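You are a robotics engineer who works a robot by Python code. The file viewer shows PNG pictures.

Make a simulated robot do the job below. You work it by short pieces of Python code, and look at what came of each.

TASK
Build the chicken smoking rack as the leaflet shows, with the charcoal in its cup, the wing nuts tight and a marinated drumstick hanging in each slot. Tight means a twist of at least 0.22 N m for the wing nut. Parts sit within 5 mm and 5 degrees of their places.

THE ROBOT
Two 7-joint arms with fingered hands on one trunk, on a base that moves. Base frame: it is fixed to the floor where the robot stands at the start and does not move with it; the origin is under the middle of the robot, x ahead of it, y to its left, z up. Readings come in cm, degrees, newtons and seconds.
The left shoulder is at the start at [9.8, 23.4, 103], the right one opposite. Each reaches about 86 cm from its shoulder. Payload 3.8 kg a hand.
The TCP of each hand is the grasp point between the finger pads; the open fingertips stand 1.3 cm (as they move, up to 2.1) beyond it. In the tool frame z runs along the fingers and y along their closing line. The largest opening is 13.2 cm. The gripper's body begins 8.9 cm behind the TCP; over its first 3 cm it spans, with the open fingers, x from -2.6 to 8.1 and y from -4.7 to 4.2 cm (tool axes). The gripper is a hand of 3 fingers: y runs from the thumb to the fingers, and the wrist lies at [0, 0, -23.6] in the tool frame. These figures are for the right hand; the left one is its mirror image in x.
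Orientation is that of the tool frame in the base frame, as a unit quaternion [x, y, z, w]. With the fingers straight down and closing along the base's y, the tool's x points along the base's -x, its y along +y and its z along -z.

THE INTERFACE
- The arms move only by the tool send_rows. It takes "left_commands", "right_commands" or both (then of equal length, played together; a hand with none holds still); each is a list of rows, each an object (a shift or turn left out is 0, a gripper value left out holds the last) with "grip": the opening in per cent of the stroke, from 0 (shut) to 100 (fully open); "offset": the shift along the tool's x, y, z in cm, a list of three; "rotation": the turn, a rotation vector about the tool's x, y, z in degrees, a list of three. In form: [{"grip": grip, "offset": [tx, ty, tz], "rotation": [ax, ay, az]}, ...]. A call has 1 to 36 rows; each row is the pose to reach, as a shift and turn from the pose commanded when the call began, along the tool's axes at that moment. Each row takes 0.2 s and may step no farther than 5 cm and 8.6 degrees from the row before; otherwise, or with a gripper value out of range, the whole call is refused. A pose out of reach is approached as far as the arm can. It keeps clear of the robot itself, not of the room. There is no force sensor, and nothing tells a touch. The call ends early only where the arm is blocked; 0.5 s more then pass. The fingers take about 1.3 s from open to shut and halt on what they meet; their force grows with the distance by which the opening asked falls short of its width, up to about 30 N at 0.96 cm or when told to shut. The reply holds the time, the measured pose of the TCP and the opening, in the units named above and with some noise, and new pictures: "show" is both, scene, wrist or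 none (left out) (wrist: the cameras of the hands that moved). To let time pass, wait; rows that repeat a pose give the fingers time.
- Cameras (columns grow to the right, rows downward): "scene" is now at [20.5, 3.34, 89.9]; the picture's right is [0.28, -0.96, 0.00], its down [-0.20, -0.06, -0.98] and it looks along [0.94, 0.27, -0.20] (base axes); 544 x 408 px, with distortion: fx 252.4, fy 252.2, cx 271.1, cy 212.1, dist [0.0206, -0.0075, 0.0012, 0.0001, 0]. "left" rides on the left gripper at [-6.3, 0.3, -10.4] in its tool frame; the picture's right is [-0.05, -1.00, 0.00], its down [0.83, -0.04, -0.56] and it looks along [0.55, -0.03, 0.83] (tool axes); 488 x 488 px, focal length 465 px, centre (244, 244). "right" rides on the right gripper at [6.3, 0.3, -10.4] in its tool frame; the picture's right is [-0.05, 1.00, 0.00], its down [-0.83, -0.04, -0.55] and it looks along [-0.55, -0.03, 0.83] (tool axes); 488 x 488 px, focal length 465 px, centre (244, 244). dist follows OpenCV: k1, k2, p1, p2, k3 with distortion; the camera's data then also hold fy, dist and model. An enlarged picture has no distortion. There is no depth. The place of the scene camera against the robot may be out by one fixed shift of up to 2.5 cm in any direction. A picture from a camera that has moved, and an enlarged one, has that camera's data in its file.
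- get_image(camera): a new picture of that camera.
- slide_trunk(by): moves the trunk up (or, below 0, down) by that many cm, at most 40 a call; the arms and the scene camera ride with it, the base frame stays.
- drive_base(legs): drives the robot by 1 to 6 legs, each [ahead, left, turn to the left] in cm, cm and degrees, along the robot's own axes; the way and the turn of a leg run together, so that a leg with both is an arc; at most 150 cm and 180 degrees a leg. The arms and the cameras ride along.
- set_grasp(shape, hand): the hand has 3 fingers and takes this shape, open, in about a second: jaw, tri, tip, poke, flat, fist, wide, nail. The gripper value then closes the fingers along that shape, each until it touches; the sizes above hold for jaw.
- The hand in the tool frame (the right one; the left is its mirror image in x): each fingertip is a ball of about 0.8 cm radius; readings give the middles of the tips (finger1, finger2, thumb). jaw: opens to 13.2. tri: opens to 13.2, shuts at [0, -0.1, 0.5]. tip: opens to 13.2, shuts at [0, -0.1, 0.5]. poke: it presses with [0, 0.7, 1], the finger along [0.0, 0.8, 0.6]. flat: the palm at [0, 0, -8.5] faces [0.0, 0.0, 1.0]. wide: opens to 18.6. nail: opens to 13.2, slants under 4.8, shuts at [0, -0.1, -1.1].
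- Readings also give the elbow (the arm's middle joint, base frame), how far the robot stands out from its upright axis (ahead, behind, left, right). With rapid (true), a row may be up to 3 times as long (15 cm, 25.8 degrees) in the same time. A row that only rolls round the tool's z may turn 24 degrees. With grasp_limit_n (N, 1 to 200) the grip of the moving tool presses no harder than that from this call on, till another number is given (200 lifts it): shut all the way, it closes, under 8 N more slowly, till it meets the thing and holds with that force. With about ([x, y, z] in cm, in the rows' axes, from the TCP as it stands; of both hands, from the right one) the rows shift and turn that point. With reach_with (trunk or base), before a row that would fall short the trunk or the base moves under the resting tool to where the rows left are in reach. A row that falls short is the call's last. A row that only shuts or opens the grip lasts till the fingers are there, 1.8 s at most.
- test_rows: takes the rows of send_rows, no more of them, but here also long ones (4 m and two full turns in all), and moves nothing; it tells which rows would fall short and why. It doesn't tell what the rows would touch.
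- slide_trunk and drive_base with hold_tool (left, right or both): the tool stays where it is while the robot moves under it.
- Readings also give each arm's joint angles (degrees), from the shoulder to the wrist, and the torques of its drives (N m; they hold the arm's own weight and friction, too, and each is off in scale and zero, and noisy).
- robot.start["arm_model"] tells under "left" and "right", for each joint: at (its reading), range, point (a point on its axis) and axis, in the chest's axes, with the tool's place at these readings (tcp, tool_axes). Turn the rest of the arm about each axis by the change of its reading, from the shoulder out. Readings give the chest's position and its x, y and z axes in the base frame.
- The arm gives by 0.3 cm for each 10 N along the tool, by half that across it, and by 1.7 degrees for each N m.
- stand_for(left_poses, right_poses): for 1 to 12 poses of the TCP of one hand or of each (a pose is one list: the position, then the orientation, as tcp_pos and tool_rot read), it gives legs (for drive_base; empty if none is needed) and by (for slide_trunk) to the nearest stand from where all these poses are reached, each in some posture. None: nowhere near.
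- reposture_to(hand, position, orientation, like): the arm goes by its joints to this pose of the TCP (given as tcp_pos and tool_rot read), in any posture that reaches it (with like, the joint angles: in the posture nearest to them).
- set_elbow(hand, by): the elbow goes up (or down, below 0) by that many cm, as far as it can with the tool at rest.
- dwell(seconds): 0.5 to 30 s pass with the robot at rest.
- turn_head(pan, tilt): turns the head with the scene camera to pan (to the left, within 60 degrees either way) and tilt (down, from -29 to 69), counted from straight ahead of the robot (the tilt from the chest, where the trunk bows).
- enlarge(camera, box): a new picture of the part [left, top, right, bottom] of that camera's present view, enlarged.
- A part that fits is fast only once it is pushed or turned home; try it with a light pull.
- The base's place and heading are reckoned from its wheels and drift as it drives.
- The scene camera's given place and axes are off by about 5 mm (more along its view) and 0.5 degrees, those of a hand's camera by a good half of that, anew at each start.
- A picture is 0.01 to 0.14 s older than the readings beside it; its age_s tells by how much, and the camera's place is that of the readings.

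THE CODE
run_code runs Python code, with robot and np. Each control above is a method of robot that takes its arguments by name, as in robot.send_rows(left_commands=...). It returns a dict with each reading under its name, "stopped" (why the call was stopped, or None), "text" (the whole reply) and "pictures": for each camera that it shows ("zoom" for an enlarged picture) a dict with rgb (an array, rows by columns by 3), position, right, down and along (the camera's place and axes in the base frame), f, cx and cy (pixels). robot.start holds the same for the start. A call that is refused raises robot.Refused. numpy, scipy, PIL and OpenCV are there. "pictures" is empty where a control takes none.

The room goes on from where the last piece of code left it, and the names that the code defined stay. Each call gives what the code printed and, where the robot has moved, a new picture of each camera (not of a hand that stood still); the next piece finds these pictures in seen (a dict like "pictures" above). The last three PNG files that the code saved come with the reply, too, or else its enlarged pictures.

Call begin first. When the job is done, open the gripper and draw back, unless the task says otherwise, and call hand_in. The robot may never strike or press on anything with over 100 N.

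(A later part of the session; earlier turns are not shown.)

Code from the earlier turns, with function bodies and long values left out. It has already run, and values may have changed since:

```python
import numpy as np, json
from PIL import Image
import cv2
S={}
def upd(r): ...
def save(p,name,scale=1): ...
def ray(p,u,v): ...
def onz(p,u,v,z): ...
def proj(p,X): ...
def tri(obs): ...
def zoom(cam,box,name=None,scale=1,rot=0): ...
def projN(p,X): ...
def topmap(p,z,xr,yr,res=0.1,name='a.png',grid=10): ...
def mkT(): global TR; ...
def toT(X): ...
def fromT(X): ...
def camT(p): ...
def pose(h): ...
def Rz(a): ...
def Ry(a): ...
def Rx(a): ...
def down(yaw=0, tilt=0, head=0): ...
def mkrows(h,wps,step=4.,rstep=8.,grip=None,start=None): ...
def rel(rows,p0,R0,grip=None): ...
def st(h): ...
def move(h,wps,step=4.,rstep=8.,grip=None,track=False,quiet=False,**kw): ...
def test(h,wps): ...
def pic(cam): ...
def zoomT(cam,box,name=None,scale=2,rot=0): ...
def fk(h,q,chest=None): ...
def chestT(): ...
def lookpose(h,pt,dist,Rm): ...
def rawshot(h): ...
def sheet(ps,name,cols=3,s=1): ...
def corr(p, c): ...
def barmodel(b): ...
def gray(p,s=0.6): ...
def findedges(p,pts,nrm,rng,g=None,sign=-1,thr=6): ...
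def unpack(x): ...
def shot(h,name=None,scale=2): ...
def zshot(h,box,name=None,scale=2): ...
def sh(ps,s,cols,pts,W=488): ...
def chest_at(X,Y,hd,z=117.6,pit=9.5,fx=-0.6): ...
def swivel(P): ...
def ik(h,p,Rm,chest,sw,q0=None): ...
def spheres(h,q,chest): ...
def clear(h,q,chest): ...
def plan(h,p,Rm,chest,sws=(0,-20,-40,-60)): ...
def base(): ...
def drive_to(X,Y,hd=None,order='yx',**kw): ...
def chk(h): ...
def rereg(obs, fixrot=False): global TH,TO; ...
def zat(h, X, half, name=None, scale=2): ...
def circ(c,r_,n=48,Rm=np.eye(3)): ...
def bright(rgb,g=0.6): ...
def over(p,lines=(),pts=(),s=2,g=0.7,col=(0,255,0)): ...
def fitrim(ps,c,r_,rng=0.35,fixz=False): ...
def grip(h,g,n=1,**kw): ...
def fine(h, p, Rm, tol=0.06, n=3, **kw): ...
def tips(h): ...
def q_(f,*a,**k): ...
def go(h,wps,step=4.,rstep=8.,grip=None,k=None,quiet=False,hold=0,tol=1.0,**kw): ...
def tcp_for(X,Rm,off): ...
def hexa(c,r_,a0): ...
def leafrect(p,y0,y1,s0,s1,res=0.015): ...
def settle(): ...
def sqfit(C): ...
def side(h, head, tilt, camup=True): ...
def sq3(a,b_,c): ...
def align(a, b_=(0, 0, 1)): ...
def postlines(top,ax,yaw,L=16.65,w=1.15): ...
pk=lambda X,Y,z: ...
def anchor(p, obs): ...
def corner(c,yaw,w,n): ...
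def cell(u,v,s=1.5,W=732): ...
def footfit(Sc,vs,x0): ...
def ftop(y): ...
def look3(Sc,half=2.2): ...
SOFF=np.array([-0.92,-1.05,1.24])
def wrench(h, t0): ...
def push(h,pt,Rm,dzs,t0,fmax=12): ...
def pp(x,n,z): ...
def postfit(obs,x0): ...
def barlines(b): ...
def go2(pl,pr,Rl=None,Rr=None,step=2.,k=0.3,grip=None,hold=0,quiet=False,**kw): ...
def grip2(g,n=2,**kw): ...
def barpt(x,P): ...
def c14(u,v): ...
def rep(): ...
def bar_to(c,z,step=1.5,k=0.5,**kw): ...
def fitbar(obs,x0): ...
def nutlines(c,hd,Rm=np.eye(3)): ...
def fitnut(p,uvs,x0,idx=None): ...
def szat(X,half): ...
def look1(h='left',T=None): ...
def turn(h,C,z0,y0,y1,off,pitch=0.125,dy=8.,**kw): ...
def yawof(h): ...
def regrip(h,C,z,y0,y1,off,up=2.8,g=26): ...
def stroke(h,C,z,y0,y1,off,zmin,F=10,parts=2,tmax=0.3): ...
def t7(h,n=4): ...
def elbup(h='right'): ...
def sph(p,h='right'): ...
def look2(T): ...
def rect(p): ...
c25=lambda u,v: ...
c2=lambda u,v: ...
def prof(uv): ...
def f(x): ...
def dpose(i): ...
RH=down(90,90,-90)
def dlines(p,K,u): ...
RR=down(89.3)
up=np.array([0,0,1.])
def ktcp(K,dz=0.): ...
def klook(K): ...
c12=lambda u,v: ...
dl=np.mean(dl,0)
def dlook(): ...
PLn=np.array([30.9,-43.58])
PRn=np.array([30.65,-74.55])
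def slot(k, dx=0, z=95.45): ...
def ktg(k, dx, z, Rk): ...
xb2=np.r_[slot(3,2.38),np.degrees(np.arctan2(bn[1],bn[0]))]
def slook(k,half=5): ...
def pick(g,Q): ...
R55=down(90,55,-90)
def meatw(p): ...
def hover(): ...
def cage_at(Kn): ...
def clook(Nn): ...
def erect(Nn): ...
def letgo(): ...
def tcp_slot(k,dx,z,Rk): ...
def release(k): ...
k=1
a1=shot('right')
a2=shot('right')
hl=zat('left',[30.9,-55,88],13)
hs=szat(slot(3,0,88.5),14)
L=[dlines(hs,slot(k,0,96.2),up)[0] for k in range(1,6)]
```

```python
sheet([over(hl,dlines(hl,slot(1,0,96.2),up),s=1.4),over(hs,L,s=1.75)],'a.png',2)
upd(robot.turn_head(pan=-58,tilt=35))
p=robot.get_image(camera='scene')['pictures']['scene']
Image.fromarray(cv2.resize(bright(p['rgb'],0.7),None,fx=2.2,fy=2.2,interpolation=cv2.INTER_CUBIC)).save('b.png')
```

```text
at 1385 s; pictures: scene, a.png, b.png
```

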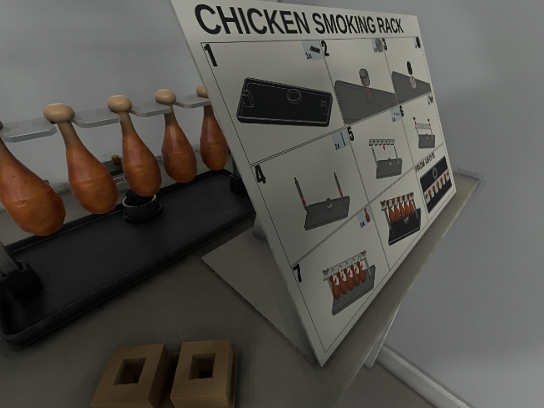

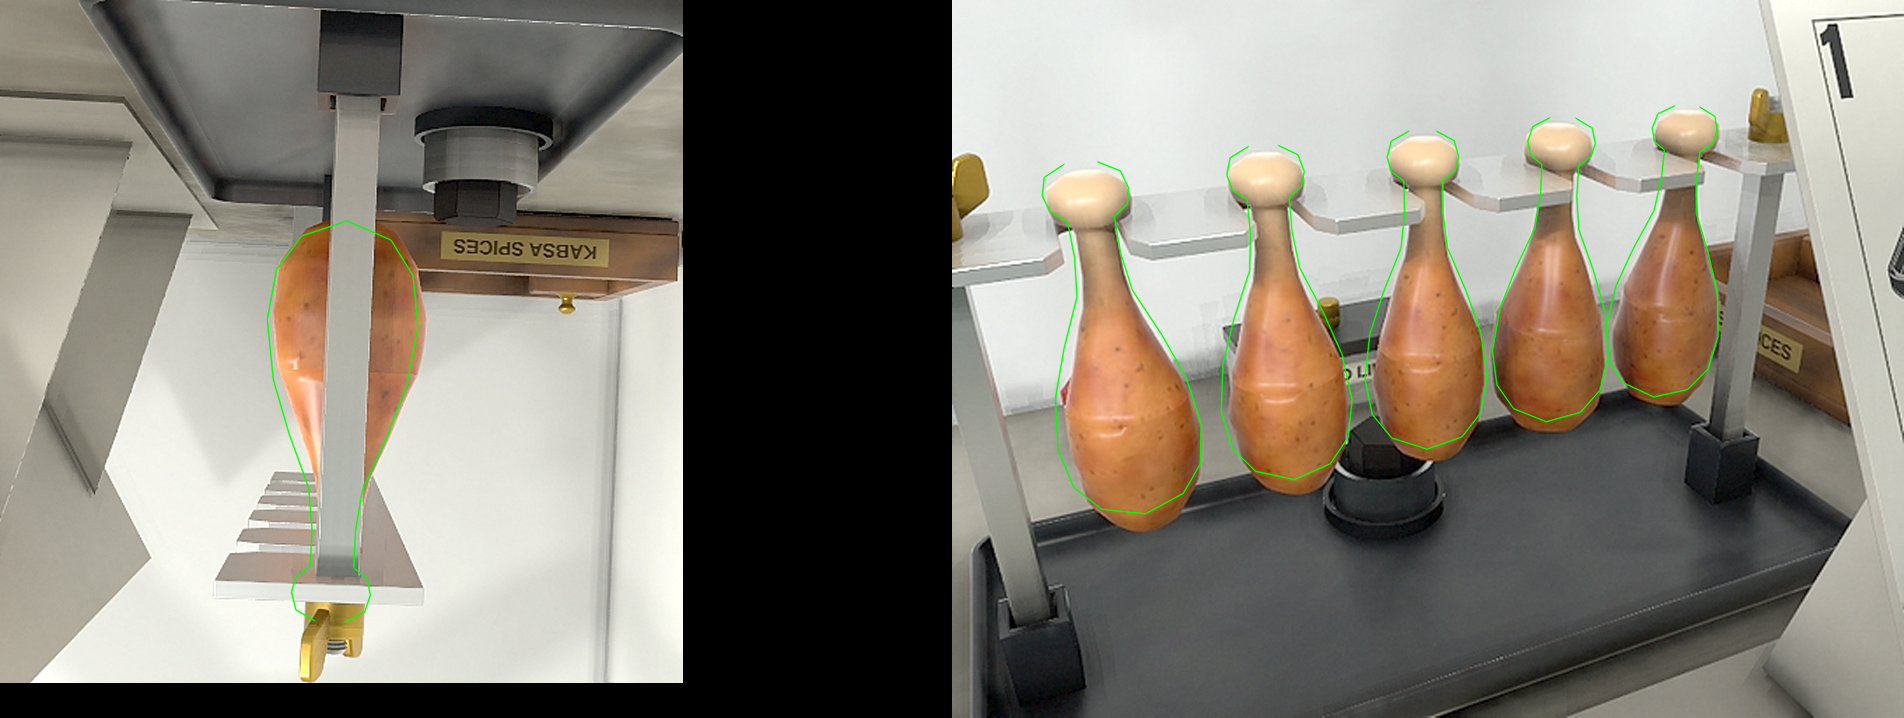

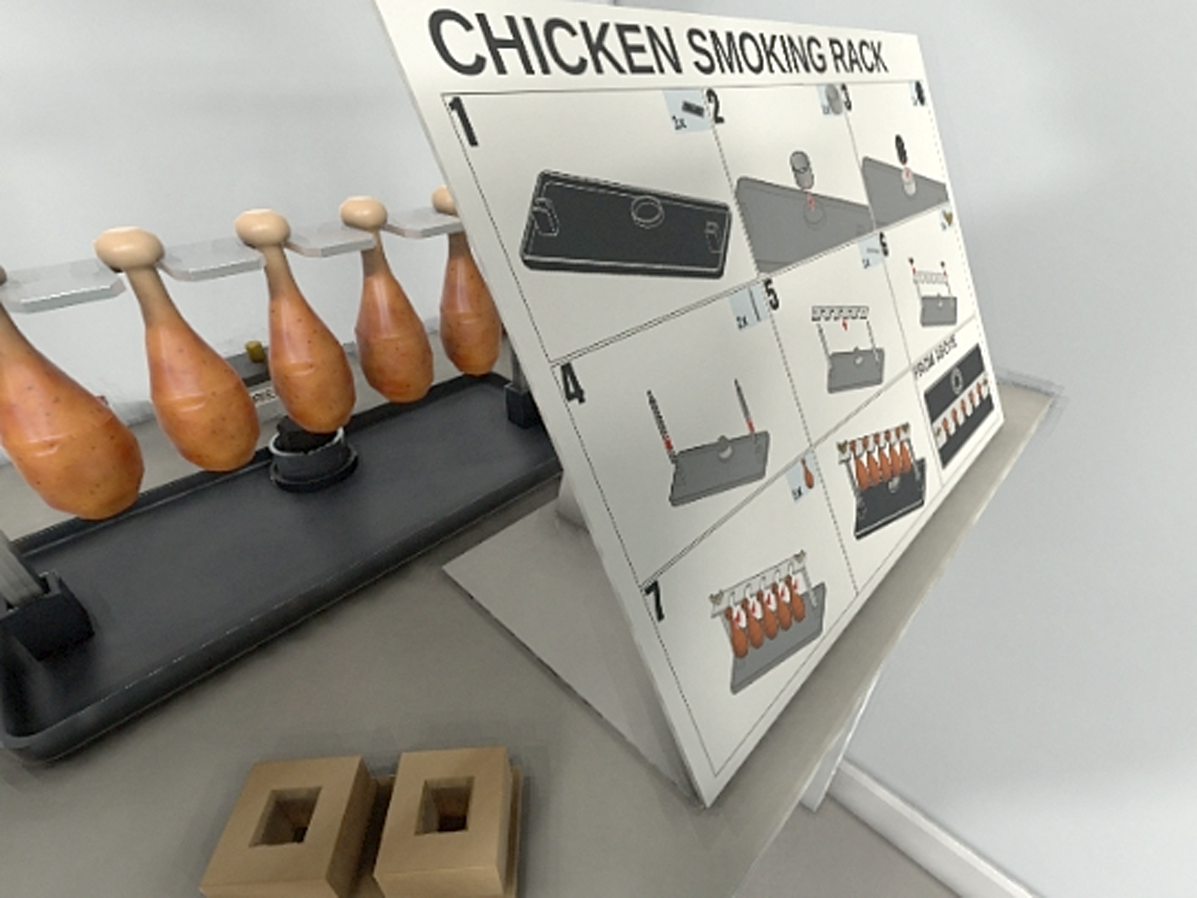

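```python
go('left',[([24,-20,96],R55),([14,-18,102],R55)],step=3,grip=100)
go('right',[([16,-46,112],RR),([10,-44,112],RR)],step=3,grip=100)
grip('left',100,2,grasp_limit_n=200); grip('right',100,2,grasp_limit_n=200)
upd(robot.turn_head(pan=-10,tilt=35)); upd(robot.dwell(seconds=3))
p=robot.get_image(camera='scene')['pictures']['scene']
zl=szat(np.r_[PLn[:2],96.3],3); zr=szat(np.r_[PRn[:2],96.3],3)
Image.fromarray(cv2.resize(bright(p['rgb'],0.7),None,fx=2.2,fy=2.2,interpolation=cv2.INTER_CUBIC)).save('b.png')
print(S['left_grip_width'],S['right_grip_width'])
```

```text
left [ 13.88 -18.32 101.88] err [-0.12 -0.32 -0.12] 0.3 w 13.16 q [ 25  90 -20 114 -39  62  15] sw 86 {'leaf': 45.0, 'back': 37.0, 'side': 88.6}
right [ 10.05 -44.06 112.06] err [ 0.05 -0.06  0.06] 0.2 w 13.13 q [130  49 -88 113 -56  80  87] sw -62 {'leaf': 19.6, 'back': 40.7, 'side': 33.0}
13.16 13.13
at 1394 s; pictures: scene, right, left, b.png
```

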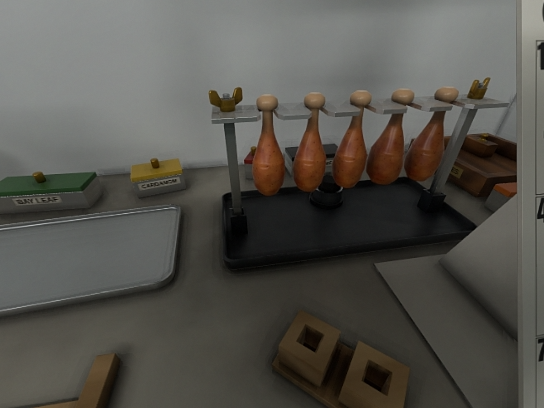

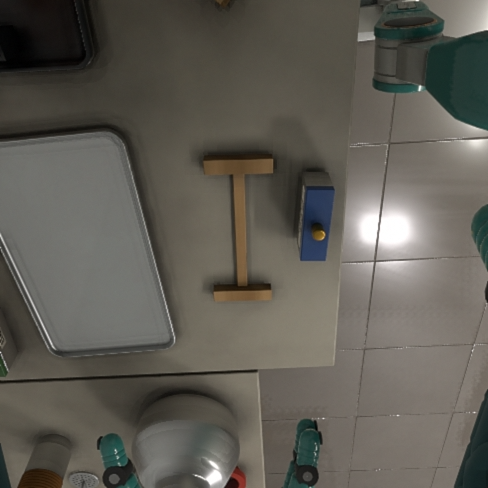

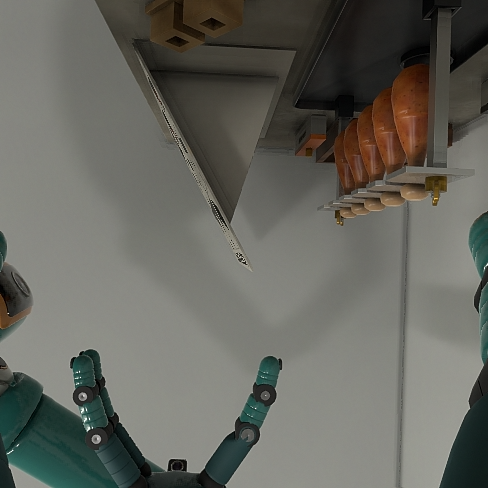

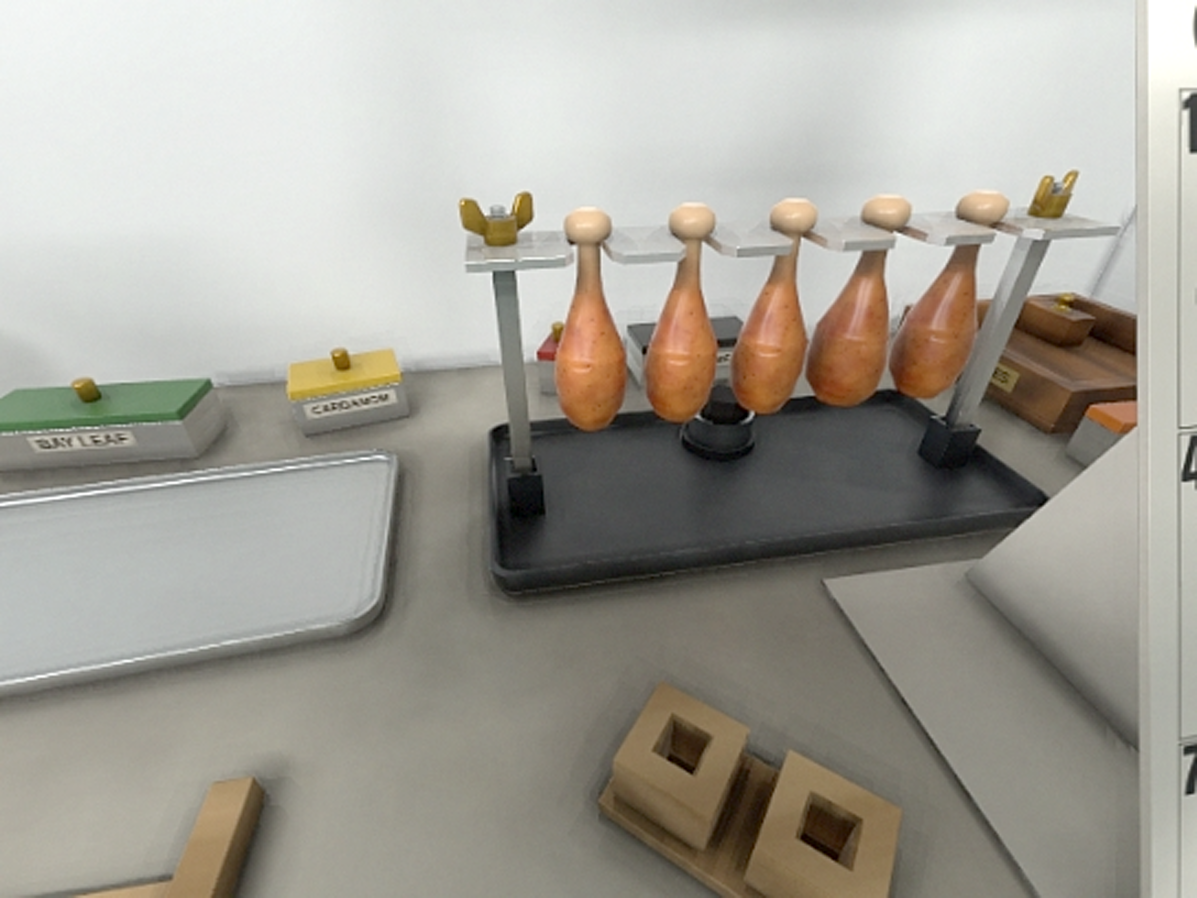

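Request:
hand_in()

```text
Handed in.
```

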